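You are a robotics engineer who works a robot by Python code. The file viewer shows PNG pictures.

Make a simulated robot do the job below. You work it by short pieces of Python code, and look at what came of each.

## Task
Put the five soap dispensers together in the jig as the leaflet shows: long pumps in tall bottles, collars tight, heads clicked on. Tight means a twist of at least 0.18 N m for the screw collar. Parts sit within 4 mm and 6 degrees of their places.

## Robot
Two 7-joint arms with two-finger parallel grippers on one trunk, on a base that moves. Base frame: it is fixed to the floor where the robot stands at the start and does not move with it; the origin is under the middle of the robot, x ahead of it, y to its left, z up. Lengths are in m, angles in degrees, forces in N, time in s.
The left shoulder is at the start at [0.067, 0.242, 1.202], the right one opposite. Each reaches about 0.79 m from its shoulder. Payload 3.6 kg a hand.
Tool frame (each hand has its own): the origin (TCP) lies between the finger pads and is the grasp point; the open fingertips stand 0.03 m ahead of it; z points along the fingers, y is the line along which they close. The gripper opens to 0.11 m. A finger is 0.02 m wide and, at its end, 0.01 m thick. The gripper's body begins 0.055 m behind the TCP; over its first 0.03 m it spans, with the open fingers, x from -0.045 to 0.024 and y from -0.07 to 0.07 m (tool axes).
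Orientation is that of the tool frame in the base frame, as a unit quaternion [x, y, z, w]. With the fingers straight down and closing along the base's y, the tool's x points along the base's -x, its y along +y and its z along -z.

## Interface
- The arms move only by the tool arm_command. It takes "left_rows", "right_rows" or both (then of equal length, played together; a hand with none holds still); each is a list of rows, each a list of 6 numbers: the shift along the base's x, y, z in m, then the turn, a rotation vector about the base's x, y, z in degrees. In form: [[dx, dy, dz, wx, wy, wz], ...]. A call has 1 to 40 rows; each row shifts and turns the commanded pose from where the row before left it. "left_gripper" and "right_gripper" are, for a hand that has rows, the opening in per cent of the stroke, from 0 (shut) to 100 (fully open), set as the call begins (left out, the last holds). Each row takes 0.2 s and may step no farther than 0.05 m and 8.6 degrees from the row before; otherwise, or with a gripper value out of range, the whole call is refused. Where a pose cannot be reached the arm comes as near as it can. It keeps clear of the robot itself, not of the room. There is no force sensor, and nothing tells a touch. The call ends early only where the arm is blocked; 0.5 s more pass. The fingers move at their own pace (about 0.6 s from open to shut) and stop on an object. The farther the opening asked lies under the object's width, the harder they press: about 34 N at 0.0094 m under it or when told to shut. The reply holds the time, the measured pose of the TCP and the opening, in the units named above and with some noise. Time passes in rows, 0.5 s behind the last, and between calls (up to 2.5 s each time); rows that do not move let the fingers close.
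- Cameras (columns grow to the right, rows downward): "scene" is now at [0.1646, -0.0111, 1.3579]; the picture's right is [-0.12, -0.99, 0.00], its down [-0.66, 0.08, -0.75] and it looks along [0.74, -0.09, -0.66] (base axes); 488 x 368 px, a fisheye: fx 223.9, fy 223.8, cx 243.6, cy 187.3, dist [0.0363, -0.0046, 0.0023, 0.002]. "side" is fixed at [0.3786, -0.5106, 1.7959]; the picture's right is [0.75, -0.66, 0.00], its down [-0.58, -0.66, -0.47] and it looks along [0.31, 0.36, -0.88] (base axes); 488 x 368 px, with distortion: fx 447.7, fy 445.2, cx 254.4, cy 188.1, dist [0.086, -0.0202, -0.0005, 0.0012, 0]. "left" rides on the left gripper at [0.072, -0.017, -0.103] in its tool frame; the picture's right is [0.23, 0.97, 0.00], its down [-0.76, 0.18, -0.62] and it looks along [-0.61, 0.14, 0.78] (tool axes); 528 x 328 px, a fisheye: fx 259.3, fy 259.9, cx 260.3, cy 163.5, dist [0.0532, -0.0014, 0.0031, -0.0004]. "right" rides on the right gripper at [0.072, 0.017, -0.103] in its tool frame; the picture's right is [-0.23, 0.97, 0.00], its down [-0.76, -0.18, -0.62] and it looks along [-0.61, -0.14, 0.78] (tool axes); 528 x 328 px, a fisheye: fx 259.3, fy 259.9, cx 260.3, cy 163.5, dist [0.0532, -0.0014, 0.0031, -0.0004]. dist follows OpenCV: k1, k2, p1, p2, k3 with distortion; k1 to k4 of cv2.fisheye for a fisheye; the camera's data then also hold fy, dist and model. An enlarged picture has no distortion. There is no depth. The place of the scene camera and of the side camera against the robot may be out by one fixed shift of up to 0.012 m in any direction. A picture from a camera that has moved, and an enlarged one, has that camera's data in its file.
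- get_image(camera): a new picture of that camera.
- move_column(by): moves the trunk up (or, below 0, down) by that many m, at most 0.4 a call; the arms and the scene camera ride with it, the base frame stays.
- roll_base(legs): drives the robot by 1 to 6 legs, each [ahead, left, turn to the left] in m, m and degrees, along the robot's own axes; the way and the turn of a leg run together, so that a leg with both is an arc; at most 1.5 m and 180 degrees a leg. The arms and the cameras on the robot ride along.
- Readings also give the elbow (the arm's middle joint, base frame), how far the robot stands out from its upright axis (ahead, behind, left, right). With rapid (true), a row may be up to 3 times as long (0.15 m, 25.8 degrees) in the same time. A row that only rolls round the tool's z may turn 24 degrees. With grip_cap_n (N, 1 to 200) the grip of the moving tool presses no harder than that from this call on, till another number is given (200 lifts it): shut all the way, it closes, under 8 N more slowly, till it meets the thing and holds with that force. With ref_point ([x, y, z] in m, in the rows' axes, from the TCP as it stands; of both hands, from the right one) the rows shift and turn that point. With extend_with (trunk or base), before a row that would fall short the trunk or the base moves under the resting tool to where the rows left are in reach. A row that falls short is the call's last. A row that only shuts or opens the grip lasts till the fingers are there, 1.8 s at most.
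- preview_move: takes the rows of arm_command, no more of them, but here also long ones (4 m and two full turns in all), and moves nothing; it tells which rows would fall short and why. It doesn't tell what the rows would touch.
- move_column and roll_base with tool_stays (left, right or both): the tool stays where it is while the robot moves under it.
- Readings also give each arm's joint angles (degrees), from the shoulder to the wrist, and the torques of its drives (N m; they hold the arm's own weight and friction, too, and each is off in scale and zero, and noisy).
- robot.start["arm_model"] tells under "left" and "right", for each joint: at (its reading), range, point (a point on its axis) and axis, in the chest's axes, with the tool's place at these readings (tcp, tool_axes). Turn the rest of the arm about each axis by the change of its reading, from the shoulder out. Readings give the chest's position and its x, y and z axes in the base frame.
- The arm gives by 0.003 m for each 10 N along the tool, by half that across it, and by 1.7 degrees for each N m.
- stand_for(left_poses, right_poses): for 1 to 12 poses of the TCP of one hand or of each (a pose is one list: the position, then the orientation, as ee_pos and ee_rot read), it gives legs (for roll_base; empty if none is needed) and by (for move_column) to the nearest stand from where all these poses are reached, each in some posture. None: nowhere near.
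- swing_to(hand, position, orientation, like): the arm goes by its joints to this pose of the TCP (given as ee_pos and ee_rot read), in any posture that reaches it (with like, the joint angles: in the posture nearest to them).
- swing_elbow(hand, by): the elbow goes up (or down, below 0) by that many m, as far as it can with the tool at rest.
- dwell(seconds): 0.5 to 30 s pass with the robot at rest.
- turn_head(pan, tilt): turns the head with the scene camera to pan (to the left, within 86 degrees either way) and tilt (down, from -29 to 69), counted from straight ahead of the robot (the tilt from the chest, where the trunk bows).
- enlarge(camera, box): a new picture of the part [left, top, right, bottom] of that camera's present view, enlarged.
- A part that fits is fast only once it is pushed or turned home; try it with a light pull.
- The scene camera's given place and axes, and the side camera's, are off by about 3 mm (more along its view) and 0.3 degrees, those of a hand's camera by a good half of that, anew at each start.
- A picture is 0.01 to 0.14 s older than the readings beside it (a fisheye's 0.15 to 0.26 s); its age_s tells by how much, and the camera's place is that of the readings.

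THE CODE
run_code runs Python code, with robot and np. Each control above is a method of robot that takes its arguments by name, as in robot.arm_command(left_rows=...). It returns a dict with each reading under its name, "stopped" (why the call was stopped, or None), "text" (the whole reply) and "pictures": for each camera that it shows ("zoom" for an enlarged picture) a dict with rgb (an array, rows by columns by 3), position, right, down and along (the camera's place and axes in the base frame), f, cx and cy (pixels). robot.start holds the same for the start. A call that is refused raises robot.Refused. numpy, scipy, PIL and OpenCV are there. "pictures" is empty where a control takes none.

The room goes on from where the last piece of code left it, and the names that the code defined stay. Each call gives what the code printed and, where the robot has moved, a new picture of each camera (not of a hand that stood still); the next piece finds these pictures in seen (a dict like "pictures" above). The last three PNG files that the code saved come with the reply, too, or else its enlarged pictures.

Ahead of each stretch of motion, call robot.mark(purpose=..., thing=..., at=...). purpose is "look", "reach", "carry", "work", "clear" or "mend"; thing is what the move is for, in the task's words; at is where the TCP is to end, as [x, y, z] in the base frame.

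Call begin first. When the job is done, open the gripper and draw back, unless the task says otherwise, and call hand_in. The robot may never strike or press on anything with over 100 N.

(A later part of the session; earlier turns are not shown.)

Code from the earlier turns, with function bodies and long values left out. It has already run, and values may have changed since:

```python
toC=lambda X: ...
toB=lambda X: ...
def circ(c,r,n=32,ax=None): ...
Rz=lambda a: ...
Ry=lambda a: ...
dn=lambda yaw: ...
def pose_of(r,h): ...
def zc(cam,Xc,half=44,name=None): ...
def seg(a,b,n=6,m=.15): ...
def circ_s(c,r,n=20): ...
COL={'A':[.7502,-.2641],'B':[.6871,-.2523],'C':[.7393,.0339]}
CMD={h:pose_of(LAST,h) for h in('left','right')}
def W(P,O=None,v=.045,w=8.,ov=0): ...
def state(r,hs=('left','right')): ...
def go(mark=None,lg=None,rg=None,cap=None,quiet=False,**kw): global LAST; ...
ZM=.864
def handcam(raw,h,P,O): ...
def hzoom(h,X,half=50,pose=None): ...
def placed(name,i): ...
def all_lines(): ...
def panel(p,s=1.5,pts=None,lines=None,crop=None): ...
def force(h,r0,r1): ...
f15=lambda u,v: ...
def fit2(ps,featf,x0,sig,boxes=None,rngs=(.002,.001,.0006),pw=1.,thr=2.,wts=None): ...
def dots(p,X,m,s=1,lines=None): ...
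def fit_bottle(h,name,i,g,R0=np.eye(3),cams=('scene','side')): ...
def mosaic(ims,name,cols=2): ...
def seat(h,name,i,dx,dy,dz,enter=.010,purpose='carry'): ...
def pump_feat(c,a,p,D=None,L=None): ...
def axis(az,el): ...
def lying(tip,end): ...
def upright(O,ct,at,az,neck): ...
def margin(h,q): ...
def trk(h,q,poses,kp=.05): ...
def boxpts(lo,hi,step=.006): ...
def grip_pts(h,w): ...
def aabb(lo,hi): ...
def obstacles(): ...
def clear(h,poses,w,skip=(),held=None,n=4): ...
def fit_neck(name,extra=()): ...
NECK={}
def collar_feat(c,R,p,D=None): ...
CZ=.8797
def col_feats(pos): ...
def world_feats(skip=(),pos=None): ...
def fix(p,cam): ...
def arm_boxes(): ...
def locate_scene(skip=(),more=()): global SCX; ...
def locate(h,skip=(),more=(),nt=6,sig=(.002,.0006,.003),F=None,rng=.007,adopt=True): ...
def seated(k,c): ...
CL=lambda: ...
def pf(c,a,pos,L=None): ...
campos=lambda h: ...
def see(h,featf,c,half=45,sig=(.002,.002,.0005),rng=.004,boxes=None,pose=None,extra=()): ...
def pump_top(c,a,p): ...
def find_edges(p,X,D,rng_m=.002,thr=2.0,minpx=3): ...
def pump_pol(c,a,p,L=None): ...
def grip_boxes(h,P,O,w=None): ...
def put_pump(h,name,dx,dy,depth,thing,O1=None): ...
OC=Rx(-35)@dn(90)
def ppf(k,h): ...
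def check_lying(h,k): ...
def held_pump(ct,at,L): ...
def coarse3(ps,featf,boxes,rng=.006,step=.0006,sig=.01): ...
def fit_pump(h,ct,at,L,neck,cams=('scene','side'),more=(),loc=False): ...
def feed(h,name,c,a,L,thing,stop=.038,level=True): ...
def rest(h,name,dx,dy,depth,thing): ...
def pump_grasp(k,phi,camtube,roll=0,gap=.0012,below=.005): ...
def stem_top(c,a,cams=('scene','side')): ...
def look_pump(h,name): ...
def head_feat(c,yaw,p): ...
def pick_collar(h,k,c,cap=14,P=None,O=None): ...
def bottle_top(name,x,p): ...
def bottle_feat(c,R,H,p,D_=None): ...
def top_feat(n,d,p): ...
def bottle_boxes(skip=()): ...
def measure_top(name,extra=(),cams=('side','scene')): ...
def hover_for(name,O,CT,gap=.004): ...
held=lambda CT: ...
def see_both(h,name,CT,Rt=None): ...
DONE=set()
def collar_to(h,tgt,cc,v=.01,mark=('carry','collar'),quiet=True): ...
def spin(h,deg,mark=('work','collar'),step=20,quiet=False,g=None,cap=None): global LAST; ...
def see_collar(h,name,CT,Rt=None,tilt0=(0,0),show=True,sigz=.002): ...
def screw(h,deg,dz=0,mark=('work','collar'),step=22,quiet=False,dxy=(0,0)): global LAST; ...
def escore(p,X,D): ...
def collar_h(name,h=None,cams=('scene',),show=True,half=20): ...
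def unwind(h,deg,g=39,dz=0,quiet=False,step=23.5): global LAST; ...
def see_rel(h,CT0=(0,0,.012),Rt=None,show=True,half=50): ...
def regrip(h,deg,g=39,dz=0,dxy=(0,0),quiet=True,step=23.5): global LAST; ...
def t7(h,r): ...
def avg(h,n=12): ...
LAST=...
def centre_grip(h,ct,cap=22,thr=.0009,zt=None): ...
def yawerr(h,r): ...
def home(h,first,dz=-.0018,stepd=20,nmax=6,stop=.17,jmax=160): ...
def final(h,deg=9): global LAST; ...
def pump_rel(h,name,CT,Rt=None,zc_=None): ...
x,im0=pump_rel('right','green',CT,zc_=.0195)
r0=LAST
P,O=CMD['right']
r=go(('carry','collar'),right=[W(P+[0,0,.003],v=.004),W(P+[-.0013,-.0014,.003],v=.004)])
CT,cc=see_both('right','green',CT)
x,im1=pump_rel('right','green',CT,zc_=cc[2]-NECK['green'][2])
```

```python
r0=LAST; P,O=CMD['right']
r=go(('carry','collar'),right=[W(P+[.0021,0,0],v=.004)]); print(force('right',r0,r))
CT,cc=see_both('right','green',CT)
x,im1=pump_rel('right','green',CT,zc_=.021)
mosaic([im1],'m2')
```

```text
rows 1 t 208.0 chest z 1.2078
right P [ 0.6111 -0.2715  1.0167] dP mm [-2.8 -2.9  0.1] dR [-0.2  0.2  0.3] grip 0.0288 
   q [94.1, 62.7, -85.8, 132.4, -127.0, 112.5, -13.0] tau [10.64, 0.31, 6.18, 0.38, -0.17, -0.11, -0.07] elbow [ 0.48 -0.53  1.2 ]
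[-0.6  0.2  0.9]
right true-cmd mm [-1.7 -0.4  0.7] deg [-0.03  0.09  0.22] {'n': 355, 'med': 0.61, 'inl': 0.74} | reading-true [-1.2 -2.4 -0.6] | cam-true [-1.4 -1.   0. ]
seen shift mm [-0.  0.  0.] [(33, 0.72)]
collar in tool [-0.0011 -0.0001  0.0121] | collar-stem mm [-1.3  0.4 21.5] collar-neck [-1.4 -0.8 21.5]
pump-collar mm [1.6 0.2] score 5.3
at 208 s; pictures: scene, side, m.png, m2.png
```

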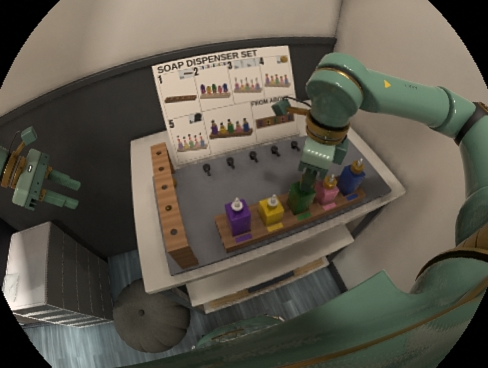

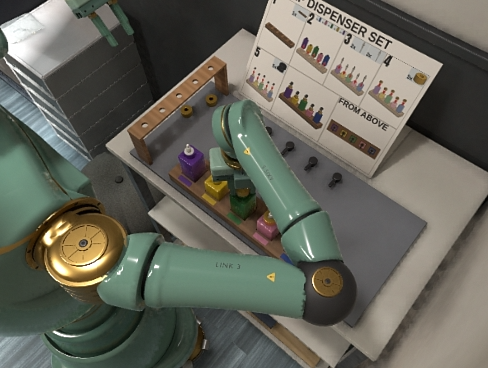

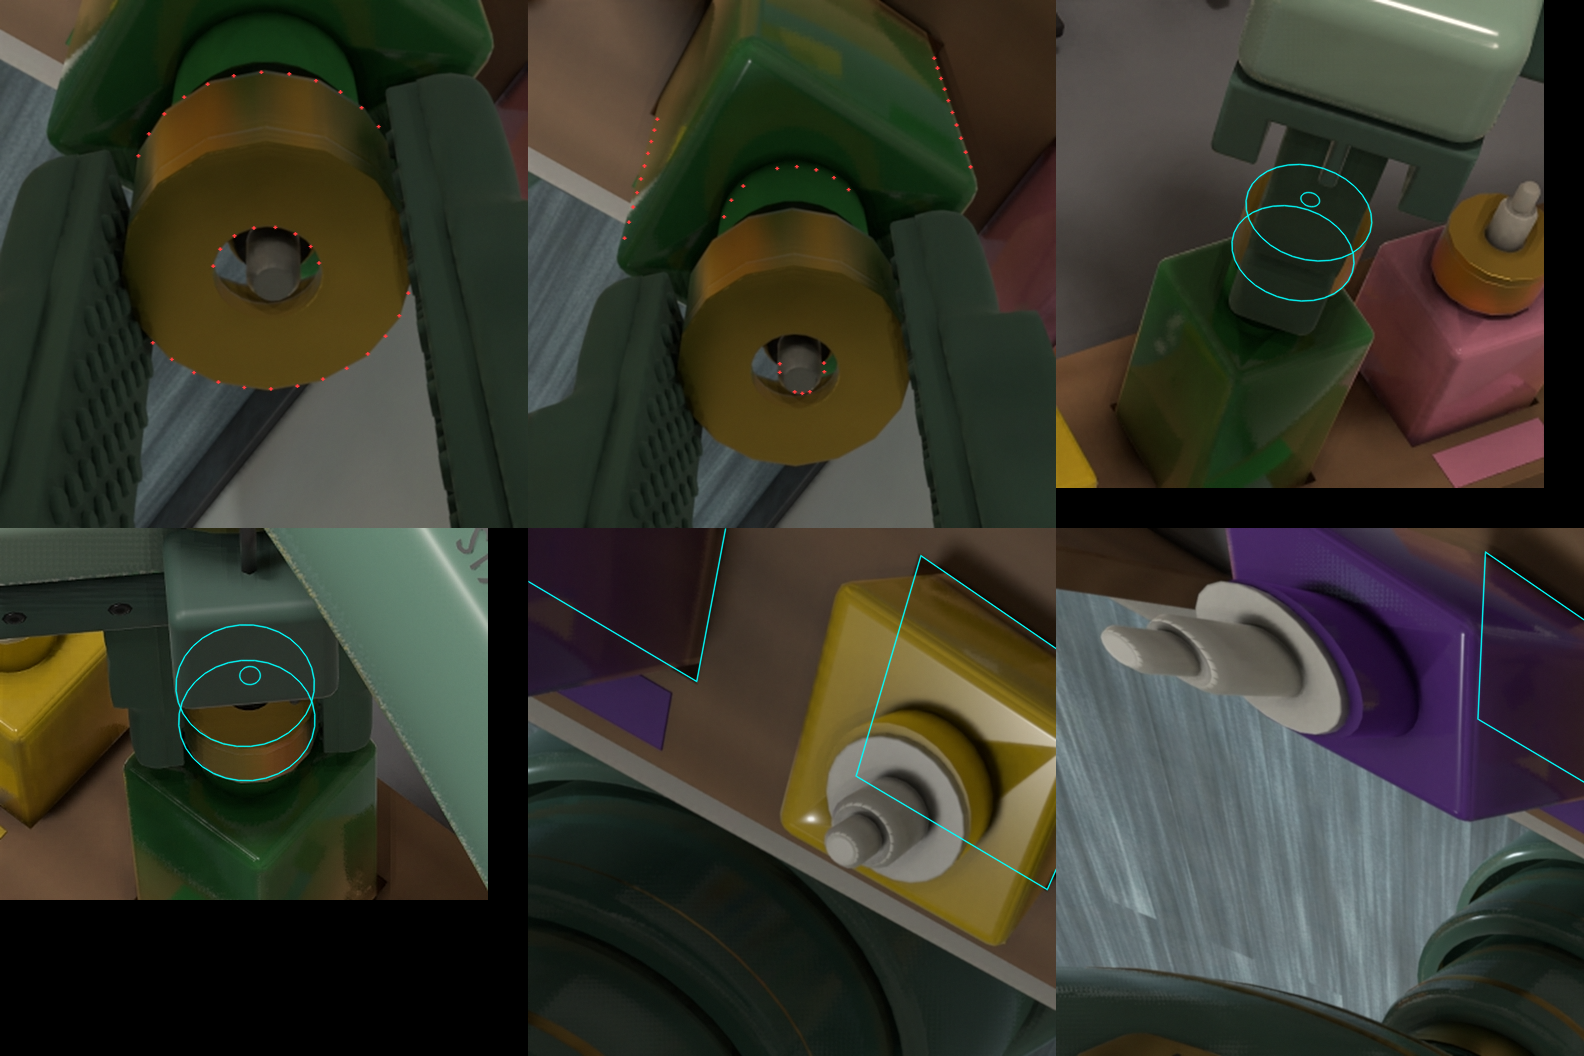

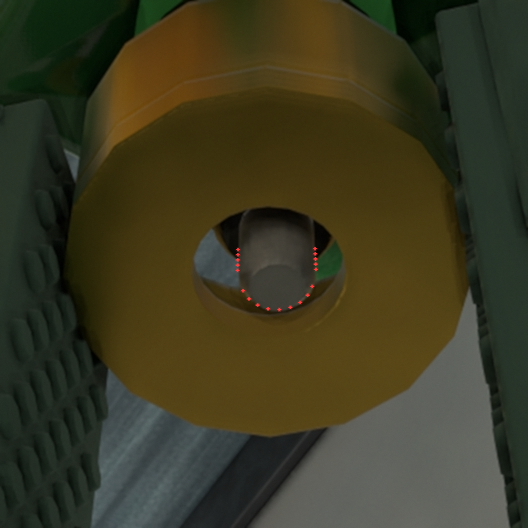

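```python
r0=LAST; P,O=CMD['right']
r=go(('carry','collar'),right=[W(P+[.0013,.0003,-.0012],v=.004)]); print(force('right',r0,r))
CT,cc=see_both('right','green',CT)
x,im1=pump_rel('right','green',CT,zc_=.0203)
mosaic([im1],'m2')
```

```text
rows 1 t 208.7 chest z 1.2078
right P [ 0.6128 -0.2696  1.0171] dP mm [-0.9 -0.8  1. ] dR [-0.2  0.2  0.2] grip 0.0288 
   q [94.0, 62.4, -85.9, 132.2, -127.1, 112.4, -12.9] tau [10.79, -0.53, 5.84, 0.15, -0.09, -0.11, -0.04] elbow [ 0.483 -0.53   1.198]
[ 0.2 -0.6  0.4]
right true-cmd mm [0.4 0.  0.1] deg [-0.06  0.04  0.2 ] {'n': 469, 'med': 0.65, 'inl': 0.74} | reading-true [-1.2 -0.8  0.9] | cam-true [-1.4 -1.5  0. ]
seen shift mm [-0. -0. -0.] [(33, 0.72)]
collar in tool [-0.0011 -0.0001  0.0122] | collar-stem mm [ 0.4  0.7 20.4] collar-neck [ 0.3 -0.5 20.4]
pump-collar mm [-0.2 -0.2] score 5.5
at 209 s; pictures: scene, side, m.png, m2.png
```

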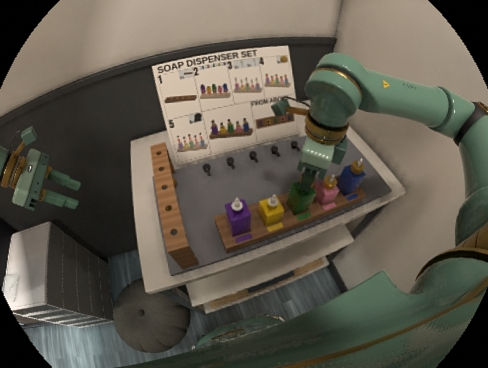

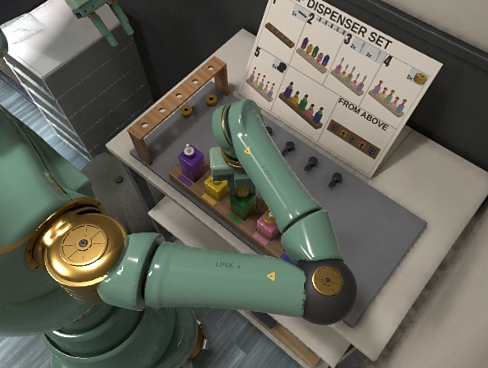

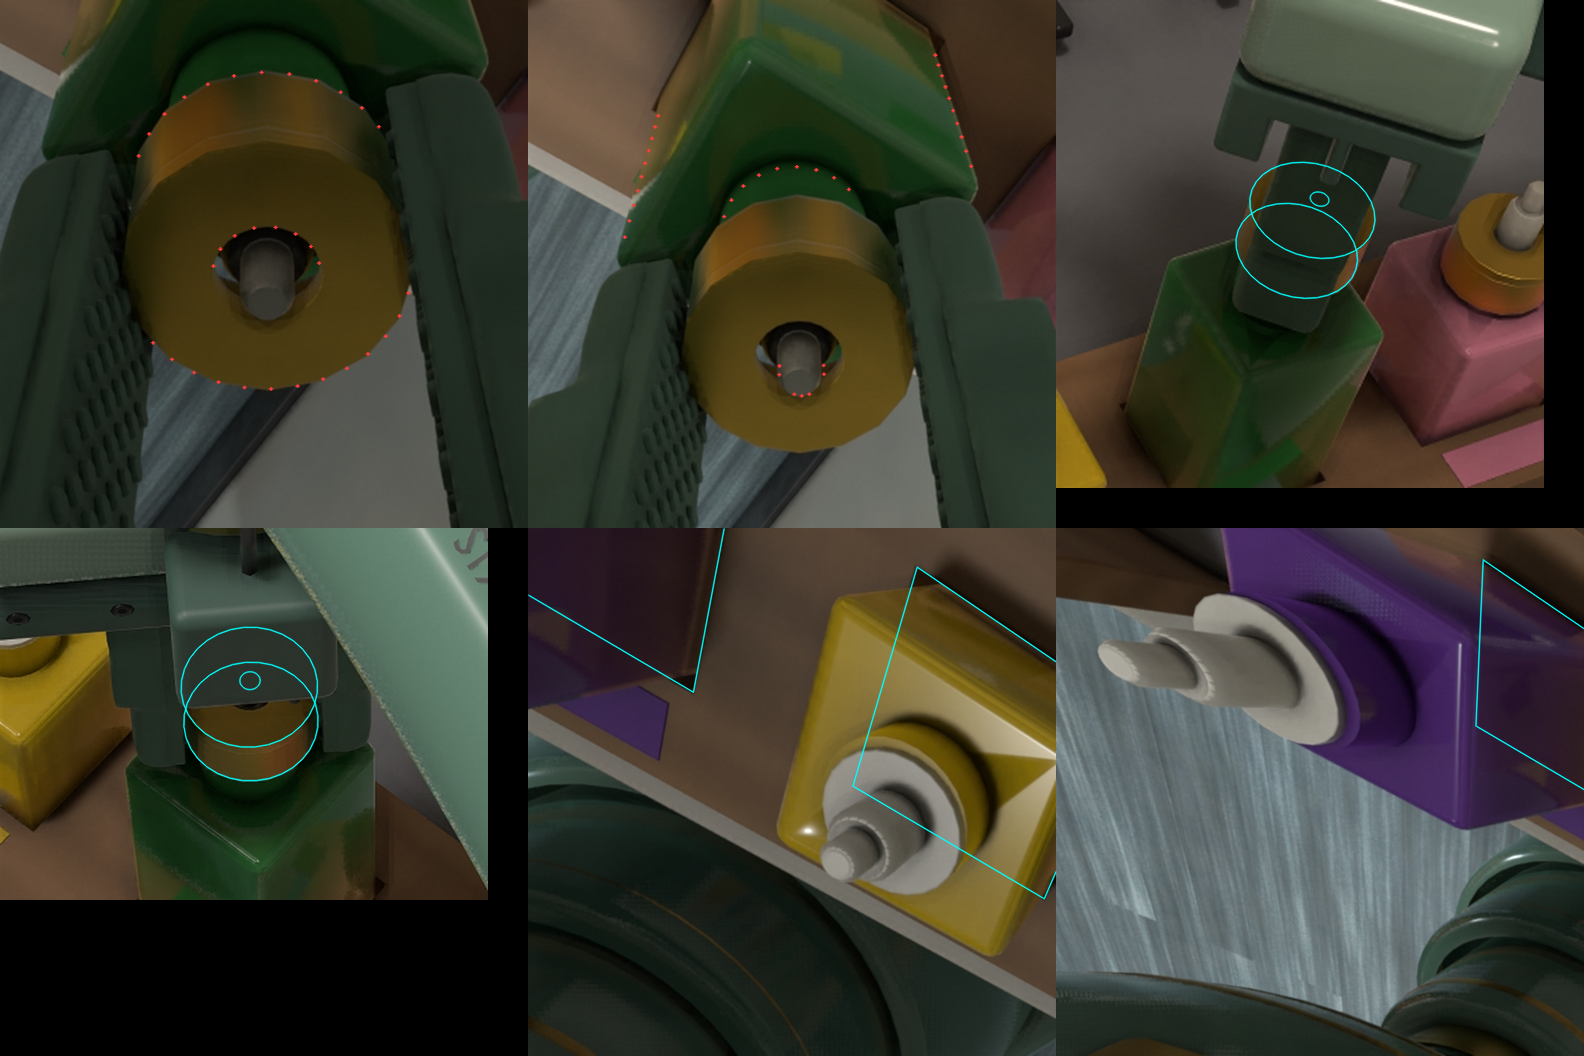

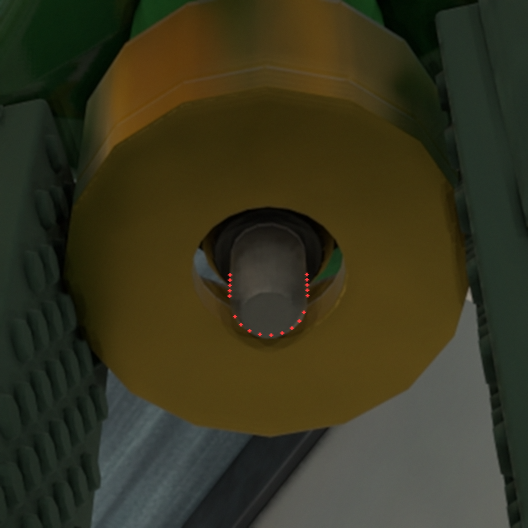

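```python
r0=LAST; P,O=CMD['right']
r=go(('carry','collar'),right=[W(P+[0,.0002,-.007],v=.004)]); f=force('right',r0,r); print(f, pose_of(r,'right')[0]-pose_of(r0,'right')[0])
ct,im=see_rel('right',CT)
x,im1=pump_rel('right','green',CT,zc_=.0135)
mosaic([im,im1],'m')
```

```text
rows 2 t 209.5 chest z 1.2079
right P [ 0.6125 -0.2705  1.0121] dP mm [-1.5 -2.   2.9] dR [-0.   0.1  0.2] grip 0.0288 
   q [93.3, 62.5, -86.1, 132.0, -127.5, 111.6, -12.7] tau [9.28, 0.25, 4.73, -0.13, -0.18, -0.15, -0.11] elbow [ 0.482 -0.529  1.196]
[-0.4  0.5  4.8] [-0.0003 -0.001  -0.005 ]
seen shift mm [-0. -0. -0.] [(33, 0.92)]
collar in tool mm [-1.1 -0.1 12.2]
pump-collar mm [0.8 0.8] score 5.9
at 209 s; pictures: scene, right, side, m.png
```

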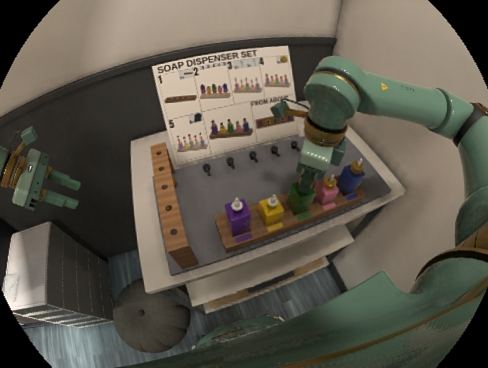

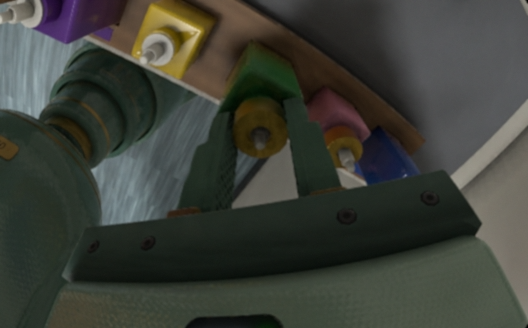

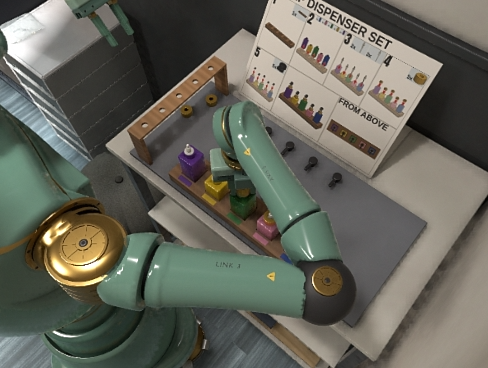

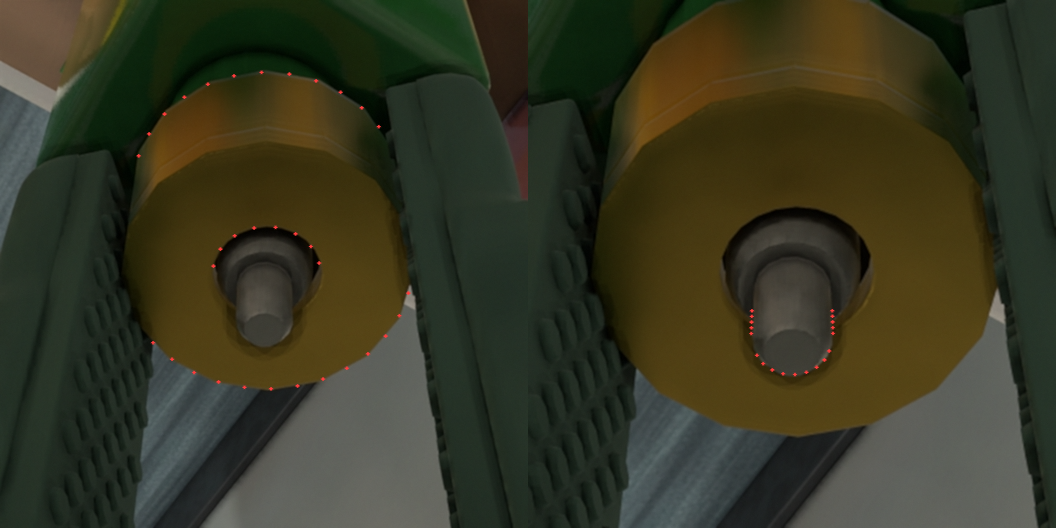

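```python
r1=LAST
r=screw('right',-46,step=23); print(force('right',r0,r), pose_of(r,'right')[0]-pose_of(r1,'right')[0])
ct,im=see_rel('right',CT)
x,im1=pump_rel('right','green',CT,zc_=.0135)
mosaic([im,im1],'m')
```

```text
t 210.2
right P [ 0.614  -0.2699  1.0076] dP mm [ 0.  -1.3 -1.6] dR [-0.2  0.2  0.4] grip 0.0288 
   q [87.0, 62.0, -79.6, 132.1, -131.2, 115.8, 31.1] tau [11.53, -0.07, 6.0, 0.48, -0.08, 0.04, -0.11] elbow [ 0.482 -0.528  1.181]
[ 0.5  1.  -2. ] [ 0.0015  0.0007 -0.0045]
seen shift mm [-0.   0.  -0.1] [(33, 0.73)]
collar in tool mm [-1.1 -0.1 12.2]
pump-collar mm [-0.4  0. ] score 5.7
at 210 s; pictures: scene, right, side, m.png
```

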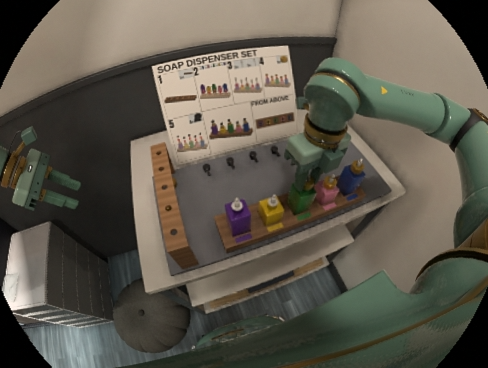

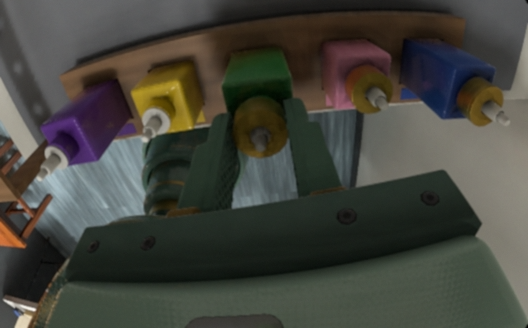

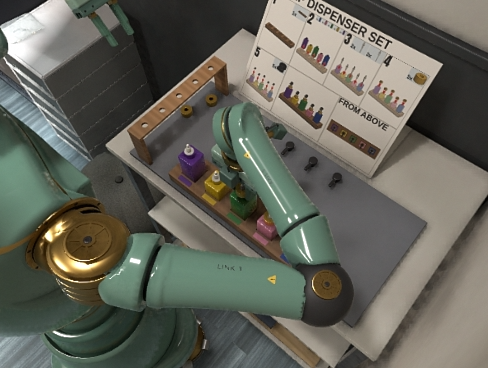

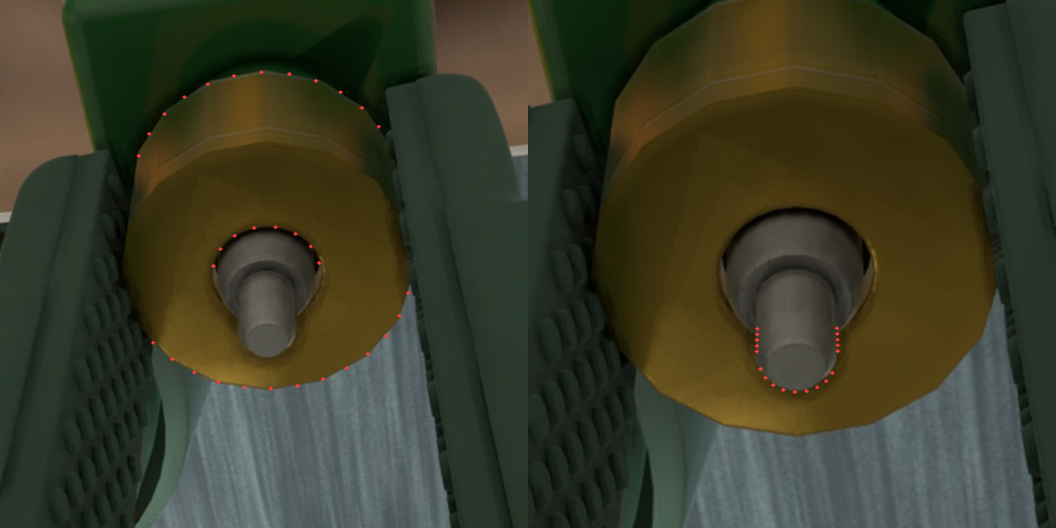

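```python
def stroke(h,deg,dz,ecc=(0,0),step=24,quiet=False):
    """clockwise stroke that keeps the collar's axis (ecc, tool x y) in place, to within a few rows"""
    global LAST
    P,O=CMD[h]; e=O@np.array([ecc[0],ecc[1],0]); rows=[]; done=0; shift=np.zeros(3)
    k=1 if np.hypot(*ecc)<.0008 else int(np.ceil(abs(deg)/75))
    for i in range(k):
        seg_=deg/k; want=(e-Rz(done+seg_*(.5 if k>1 and i<k-1 else .75))@e) if k>1 else np.zeros(3)
        d=want-shift; shift=want; d=d+[0,0,dz if i==0 else 0]
        a=float(np.sign(deg)*8); rows.append([*map(float,toB(d)),0,0,a]); n=int(np.ceil(abs(seg_-a)/step-1e-9)); rows+=[[0,0,0,0,0,(seg_-a)/n]]*n; done+=seg_
    P1=P+shift+[0,0,dz]
    robot.mark(purpose='work',thing='collar',at=[float(x) for x in toB(P1)])
    r=robot.arm_command(**{h+'_rows':rows}); LAST=r; CMD[h]=(P1,Rz(deg)@O)
    if not quiet or r['stopped']: print('t',r['t']); state(r,[h])
    if r['stopped']: print(r['text']); raise RuntimeError('stopped')
    return r
r1=LAST
r=stroke('right',-128,-.0035,ecc=(-.0011,0)); print(force('right',r0,r))
ct,im0=see_rel('right',CT)
x,im1=pump_rel('right','green',ct,zc_=.0095)
r=regrip('right',318,quiet=False)
ct,im=see_rel('right',(0,0,.012))
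collar_h('green','right')
mosaic([im0,im1],'m2')
```

```text
t 212.2
right P [ 0.6111 -0.2717  1.0056] dP mm [-1.4 -2.2 -0.1] dR [0.6 0.1 0.5] grip 0.0288 
   q [69.6, 59.9, -59.8, 132.5, -142.3, 128.7, 150.1] tau [10.32, 3.24, 5.37, 0.88, 0.08, 0.17, -0.06] elbow [ 0.479 -0.52   1.134]
[1.7 2.7 0.1]
seen shift mm [ 0.   0.  -0.1] [(33, 0.96)]
collar in tool mm [-1.1 -0.1 12.2]
pump-collar mm [-0.2  0.2] score 6.0
t 216.1
right P [ 0.6116 -0.271   1.0048] dP mm [-0.8 -1.4 -0.9] dR [ 0.3 -0.2  0.4] grip 0.0387 
   q [107.4, 62.8, -103.4, 132.9, -120.6, 100.1, -151.1] tau [10.31, -2.62, 6.02, 0.28, -0.12, -0.12, -0.04] elbow [ 0.482 -0.53   1.23 ]
seen shift mm [1.8 1.2 0.2] [(38, 0.96)]
collar in tool mm [-1.9  0.9 11.8]
scene bottle [-0.3 -0.1 -0.8] [(15, 0.31)] collar top over neck mm 10.75 score 5.3 2.8
at 216 s; pictures: scene, right, side, m.png, m2.png
```

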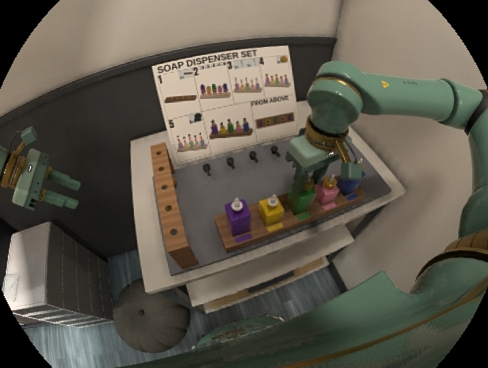

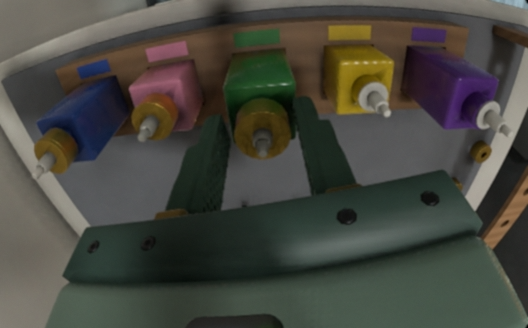

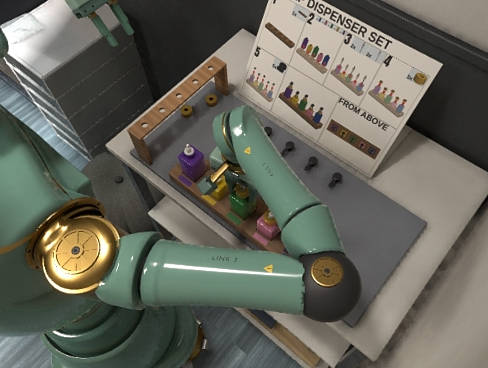

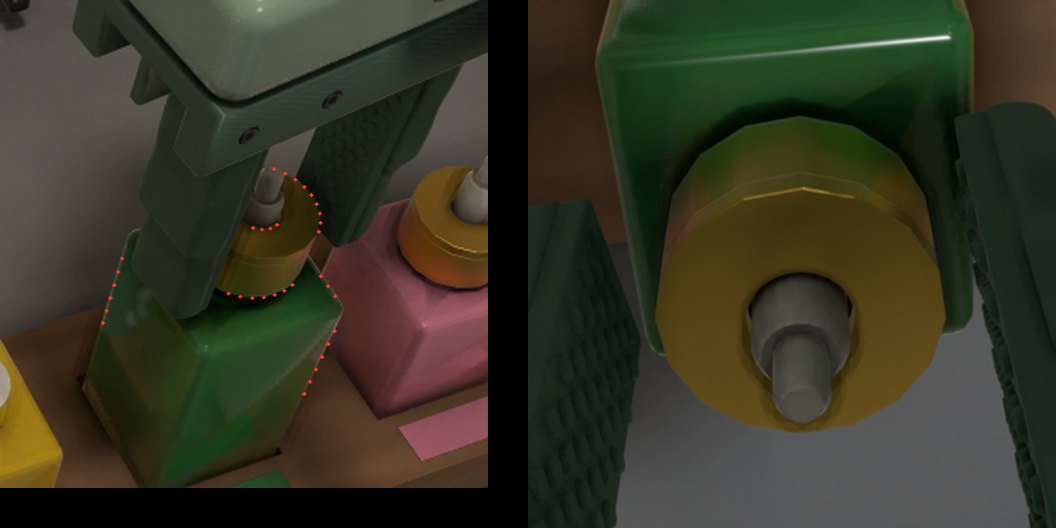

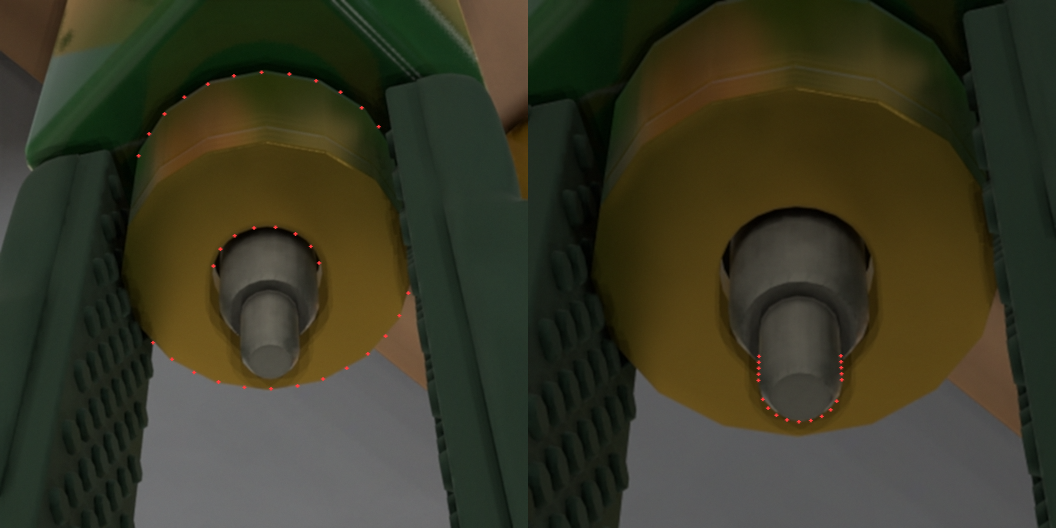

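```python
r0=centre_grip('right',ct,cap=24,zt=.0125)
ct,im=see_rel('right',(0,0,.0125))
r=stroke('right',-318,-.0023); print(force('right',r0,r))
ct,im0=see_rel('right',(0,0,.0125))
r=regrip('right',318,dz=.0005,quiet=False)
ct,im=see_rel('right',(0,0,.0125))
collar_h('green','right')
```

```text
shift [1.5 1.1 0.7] gripped w 0.0293 tau 0.0
seen shift mm [0. 0. 0.] [(35, 1.37)]
collar in tool mm [-0.  -0.  12.5]
t 221.4
right P [ 0.6128 -0.2689  1.0043] dP mm [-1.2 -0.4  0.2] dR [0.4 0.  0.3] grip 0.0293 
   q [69.1, 59.4, -60.1, 132.2, -143.4, 128.9, 150.3] tau [10.66, 1.9, 5.95, 0.99, -0.12, -0.09, -0.01] elbow [ 0.478 -0.519  1.135]
[-1.2  1.6  3. ]
seen shift mm [ 0.  -0.1  0.6] [(35, 0.29)]
collar in tool mm [ 0.  -0.1 11.9]
t 225.3
right P [ 0.613  -0.2697  1.0052] dP mm [-1.  -1.2  0.6] dR [ 0.3 -0.1  0.5] grip 0.0393 
   q [108.1, 62.2, -104.4, 132.3, -120.2, 99.3, -151.2] tau [11.31, -2.32, 5.99, -0.52, -0.14, 0.06, -0.03] elbow [ 0.481 -0.527  1.231]
seen shift mm [ 0.9  0.9 -1. ] [(37, 0.29)]
collar in tool mm [-1.   0.8 13.5]
scene bottle [-0.5  0.8  0.1] [(13, 0.21)] collar top over neck mm 8.25 score 5.5 2.6
at 225 s; pictures: scene, side, m.png
```

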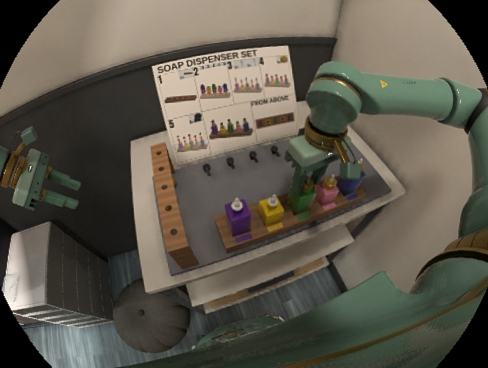

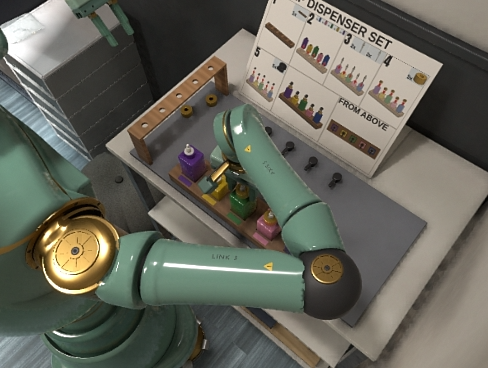

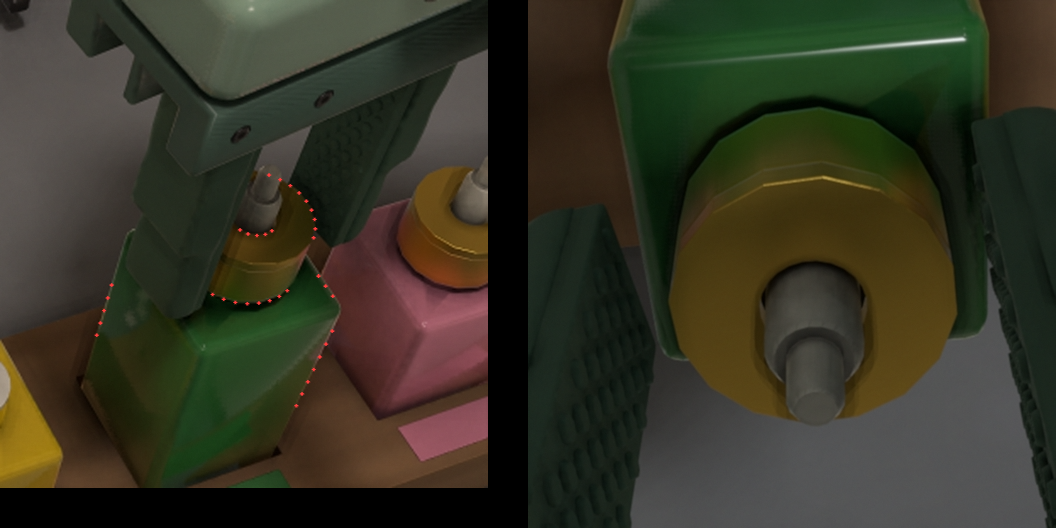

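```python
r0=centre_grip('right',ct,cap=28,zt=.0132,thr=.0012)
r=home('right',272,dz=-.002,stepd=18,jmax=163)
ct,im=see_rel('right',(0,0,.0125))
collar_h('green','right')
```

```text
shift [0. 0. 0.] gripped w 0.0287 tau 0.01
t 229.2 j7 109.2 tau 0.03 w 0.0287 lag 0.1
t 229.9 j7 125.3 tau 0.25 w 0.0287 lag 0.5
seen shift mm [0. 0. 0.] [(31, 2.37)]
collar in tool mm [-0.  -0.  12.5]
scene bottle [ 0.5 -0.7  0.4] [(17, 0.46)] collar top over neck mm 3.5 score 6.0 2.9
at 230 s; pictures: scene, right, side, m.png
```

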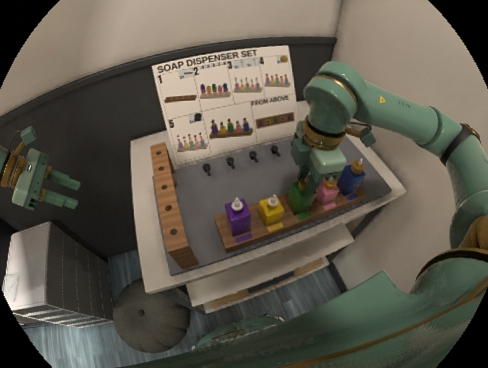

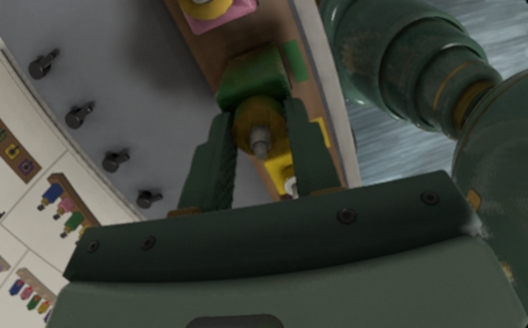

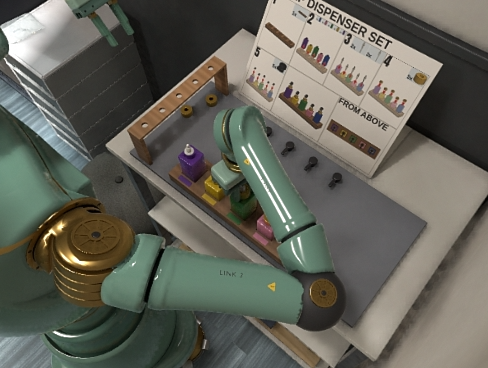

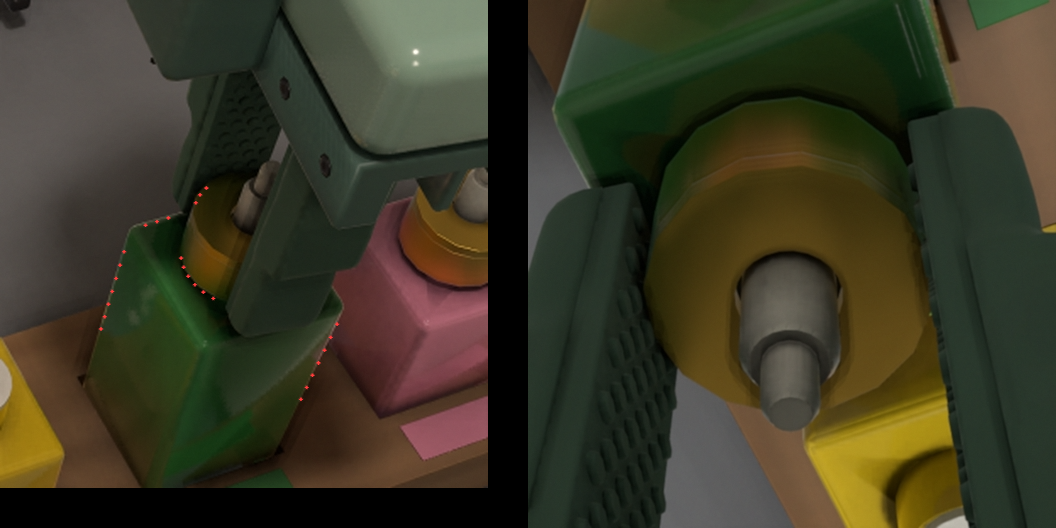

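```python
r=final('right',4)
DONE.add('green')
cC=np.array([*COL['C'],CZ]); cD=np.array([*COL['D'],CZ])
L=[circ(cC,.0149),circ(cD,.0149)]
mosaic([panel(zc('scene',(cC+cD)/2+[0,0,.03],50),1.5,lines=L),panel(zc('side',(cC+cD)/2+[0,0,.03],60),1.5,lines=L)],'m')
```

```text
t 230.5 j7 128.7 tau 0.33 w 0.0286 lag 1.1 None
at 231 s; pictures: scene, right, side, m.png
```

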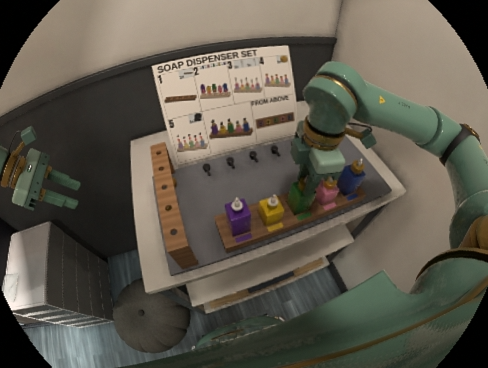

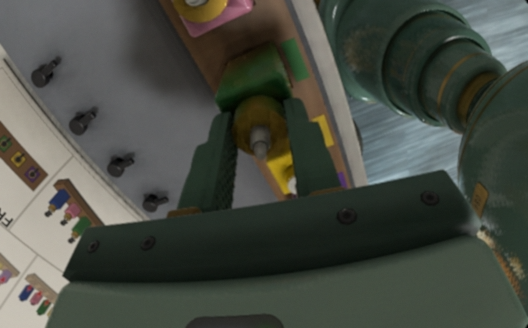

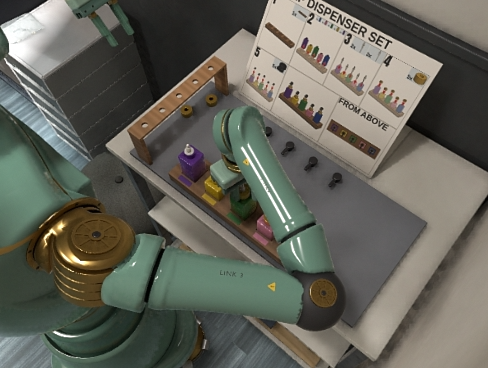

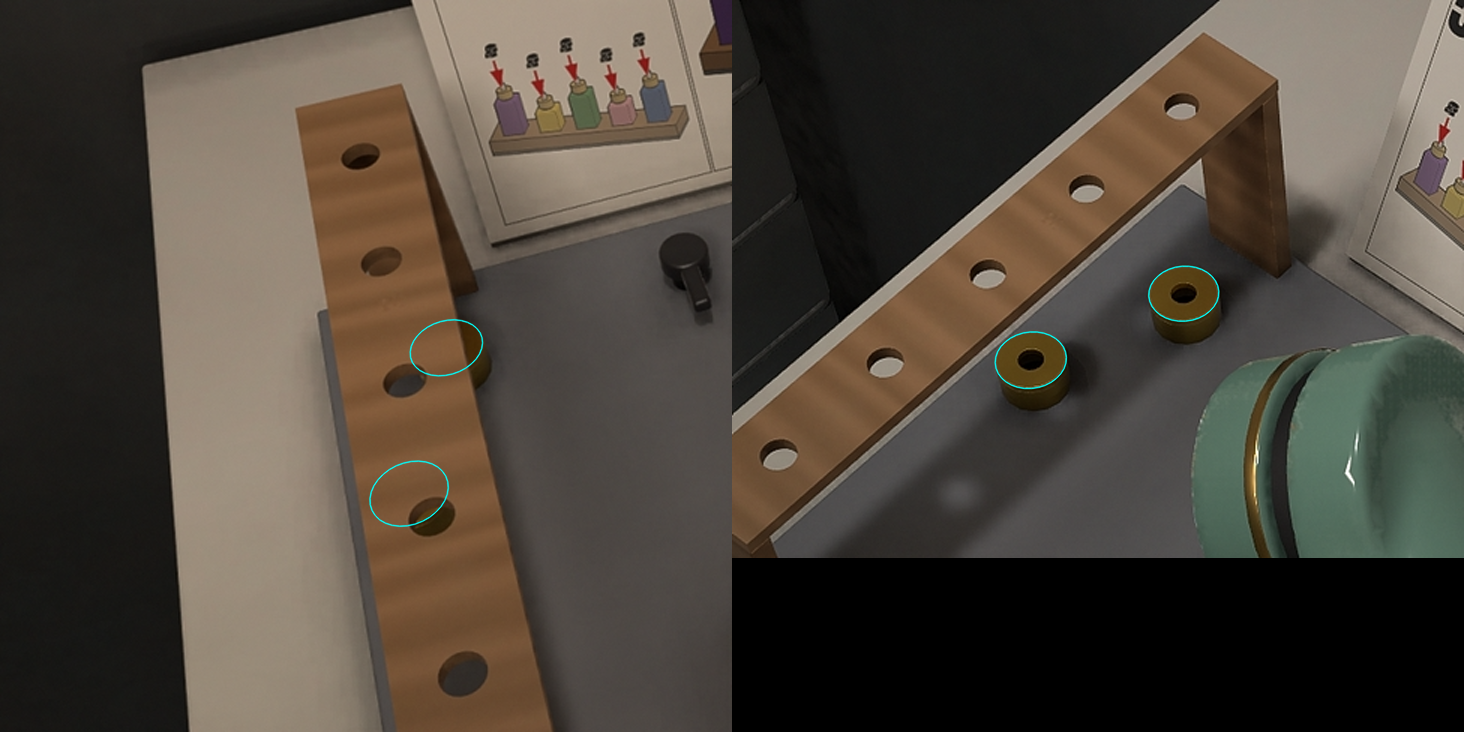

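```python
def clr(h,poses,w,skip=(),heldp=None):
    D=grip_pts(h,w/1000); B={k:v for k,v in obstacles().items() if k not in skip}
    if heldp is not None: D['held']=heldp
    best=(1,None)
    for part,X in D.items():
        XX=np.concatenate([P+X@O.T for P,O in poses])
        for k,(c,R,hf) in B.items():
            if k=='mat' and part in('tip','held'): continue
            q=np.abs((XX-c)@R)-hf; d=(np.linalg.norm(np.maximum(q,0),axis=1)+np.minimum(q.max(1),0)).min()
            if d<best[0]: best=(d,part+'-'+k)
    return best
def tiltO(az,tilt,camup=True):
    """the hand stands toward azimuth az from the thing"""
    O=Ry(tilt)@dn(0 if camup else 180)     # hand toward +x
    return Rz(az)@O
O=tiltO(90,35); print(np.round(O,3),np.round(OC,3))
def tgrasp(c,O,hc=.0145,tipgap=.0018):
    low=max((O@np.array([s*.009,0,.0285]))[2]*-1 for s in(1,-1)); z=ZM+tipgap+low
    t=(z-(ZM+hc))/-O[2,2]; return np.array([c[0],c[1],ZM+hc])-t*O[:,2]
for nm,c,hs,azs in (('C',cC,('left',),(70,90,110,130)),('D',cD,('right',),(-90,-105,-120,-135)),('D',cD,('left',),(90,105,120))):
    for h in hs:
        for az in azs:
            for up in (True,False):
                s=''
                for tl in (25,30,35,40,45,50,55):
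                    O=tiltO(az,tl,up); d,wh=clr(h,[(tgrasp(c,O),O)],41,skip=('col'+nm,)); s+=' %d:%.0f(%s)'%(tl,d*1000,wh)
                print(nm,h,az,'camup' if up else 'camdown',s)
```

```text
[[-0.    -1.    -0.   ]
 [-0.819  0.    -0.574]
 [ 0.574  0.    -0.819]] [[-0.    -1.     0.   ]
 [-0.819  0.    -0.574]
 [ 0.574 -0.    -0.819]]
C left 70 camup  25:-3(rail-racktop) 30:0(house-racktop) 35:8(house-racktop) 40:16(house-racktop) 45:18(finger-mat) 50:16(finger-mat) 55:14(finger-mat)
C left 70 camdown  25:-3(bump-racktop) 30:-3(bump-racktop) 35:0(bump-racktop) 40:5(bump-racktop) 45:13(bump-racktop) 50:16(finger-mat) 55:14(finger-mat)
C left 90 camup  25:14(house-racktop) 30:22(tip-colD) 35:21(finger-mat) 40:19(finger-mat) 45:18(finger-mat) 50:16(finger-mat) 55:14(finger-mat)
C left 90 camdown  25:-2(bump-racktop) 30:1(bump-racktop) 35:6(bump-racktop) 40:14(bump-racktop) 45:18(finger-mat) 50:16(finger-mat) 55:14(finger-mat)
C left 110 camup  25:-3(rail-racktop) 30:0(house-racktop) 35:8(house-racktop) 40:16(house-racktop) 45:18(finger-mat) 50:16(finger-mat) 55:14(finger-mat)
C left 110 camdown  25:-3(bump-racktop) 30:-3(bump-racktop) 35:0(bump-racktop) 40:5(bump-racktop) 45:13(bump-racktop) 50:16(finger-mat) 55:14(finger-mat)
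C left 130 camup  25:-3(house-racktop) 30:-3(house-racktop) 35:-3(house-racktop) 40:-2(house-racktop) 45:1(house-racktop) 50:8(house-racktop) 55:14(finger-mat)
C left 130 camdown  25:-3(house-racktop) 30:-3(house-racktop) 35:-3(bump-racktop) 40:-2(house-racktop) 45:1(house-racktop) 50:8(house-racktop) 55:4(cam-mat)
D right -90 camup  25:-4(rail-leg2) 30:-1(finger-leg2) 35:-1(finger-leg2) 40:-1(finger-leg2) 45:-1(finger-leg2) 50:-1(finger-leg2) 55:-1(finger-leg2)
D right -90 camdown  25:-4(rail-leg2) 30:-3(bump-racktop) 35:-3(bump-racktop) 40:-1(finger-leg2) 45:-1(finger-leg2) 50:-2(cam-spout1) 55:-2(cam-spout1)
D right -105 camup  25:-3(rail-racktop) 30:-3(house-racktop) 35:-1(house-racktop) 40:1(finger-leg2) 45:1(finger-leg2) 50:2(finger-leg2) 55:2(finger-leg2)
D right -105 camdown  25:-3(bump-racktop) 30:-3(house-racktop) 35:-3(bump-racktop) 40:-2(bump-racktop) 45:1(finger-leg2) 50:2(finger-leg2) 55:0(cam-mat)
D right -120 camup  25:-3(house-racktop) 30:-3(house-racktop) 35:-3(house-racktop) 40:-2(house-racktop) 45:-1(house-racktop) 50:3(tip-leg2) 55:3(tip-leg2)
D right -120 camdown  25:-3(bump-racktop) 30:-3(house-racktop) 35:-3(bump-racktop) 40:-2(bump-racktop) 45:-3(bump-racktop) 50:3(tip-leg2) 55:0(cam-mat)
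D right -135 camup  25:-3(house-racktop) 30:-3(house-racktop) 35:-3(house-racktop) 40:-3(house-racktop) 45:-3(house-racktop) 50:-3(house-racktop) 55:-4(wrist-purple_top)
D right -135 camdown  25:-3(house-racktop) 30:-3(house-racktop) 35:-3(house-racktop) 40:-3(bump-racktop) 45:-3(house-racktop) 50:-3(cam-jig) 55:-4(wrist-purple_top)
D left 90 camup  25:-4(rail-leg2) 30:-4(rail-leg2) 35:-2(rail-leg2) 40:-1(finger-leg2) 45:-1(finger-leg2) 50:-1(finger-leg2) 55:-1(finger-leg2)
D left 90 camdown  25:-4(rail-leg2) 30:-4(rail-leg2) 35:-3(bump-racktop) 40:-2(bump-racktop) 45:-1(finger-leg2) 50:-1(finger-leg2) 55:-1(finger-leg2)
D left 105 camup  25:-4(rail-leg2) 30:-3(house-racktop) 35:-2(house-racktop) 40:-0(house-racktop) 45:1(finger-leg2) 50:2(finger-leg2) 55:2(finger-leg2)
D left 105 camdown  25:-4(rail-leg2) 30:-3(house-racktop) 35:-3(bump-racktop) 40:-2(bump-racktop) 45:-3(bump-racktop) 50:2(finger-leg2) 55:2(finger-leg2)
D left 120 camup  25:-3(house-racktop) 30:-3(house-racktop) 35:-3(house-racktop) 40:-2(house-racktop) 45:-2(house-racktop) 50:1(house-racktop) 55:3(tip-leg2)
D left 120 camdown  25:-3(bump-racktop) 30:-3(house-racktop) 35:-3(house-racktop) 40:-3(bump-racktop) 45:-3(bump-racktop) 50:-1(bump-racktop) 55:2(cam-mat)
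at 231 s; pictures: none, as the robot has not moved
```

```python
p=zc('side',np.array([.83,.01,.9]),30,name='leg')
def boxl(a,b):
    x0,y0,z0=a;x1,y1,z1=b
    return [np.array(v) for v in ([[x0,y0,z0],[x1,y0,z0],[x1,y1,z0],[x0,y1,z0],[x0,y0,z0]],[[x0,y0,z1],[x1,y0,z1],[x1,y1,z1],[x0,y1,z1],[x0,y0,z1]],*[[[x,y,z0],[x,y,z1]] for x in(x0,x1) for y in(y0,y1)])]
L=boxl([.845,-.009,ZM],[.857,.033,.971])+[circ(cD,.0149),circ(cD-[0,0,.0157],.0149)]
p2=zc('scene',np.array([.83,0,.9]),22)
P,O=CMD['left']; hp=handcam(robot.enlarge(camera='left',box=[170,60,360,250])['pictures']['zoom'],'left',P,O)
FL=[]
for s in(1,-1):
    for xx in (.009,):
        FL.append(P+np.array([[xx,s*.02,-.058],[xx,s*.02,.0285],[xx,s*.03,.0285],[xx,s*.03,.003],[xx,s*.037,.003],[xx,s*.037,-.058]])@O.T)
mosaic([panel(p,1.8,lines=L),panel(p,1.8),panel(p2,1.5,lines=L),panel(hp,1.5,lines=FL)],'m',2)
print(LAST['left_grip_width'])
```

```text
0.0394
at 231 s; pictures: m.png
```

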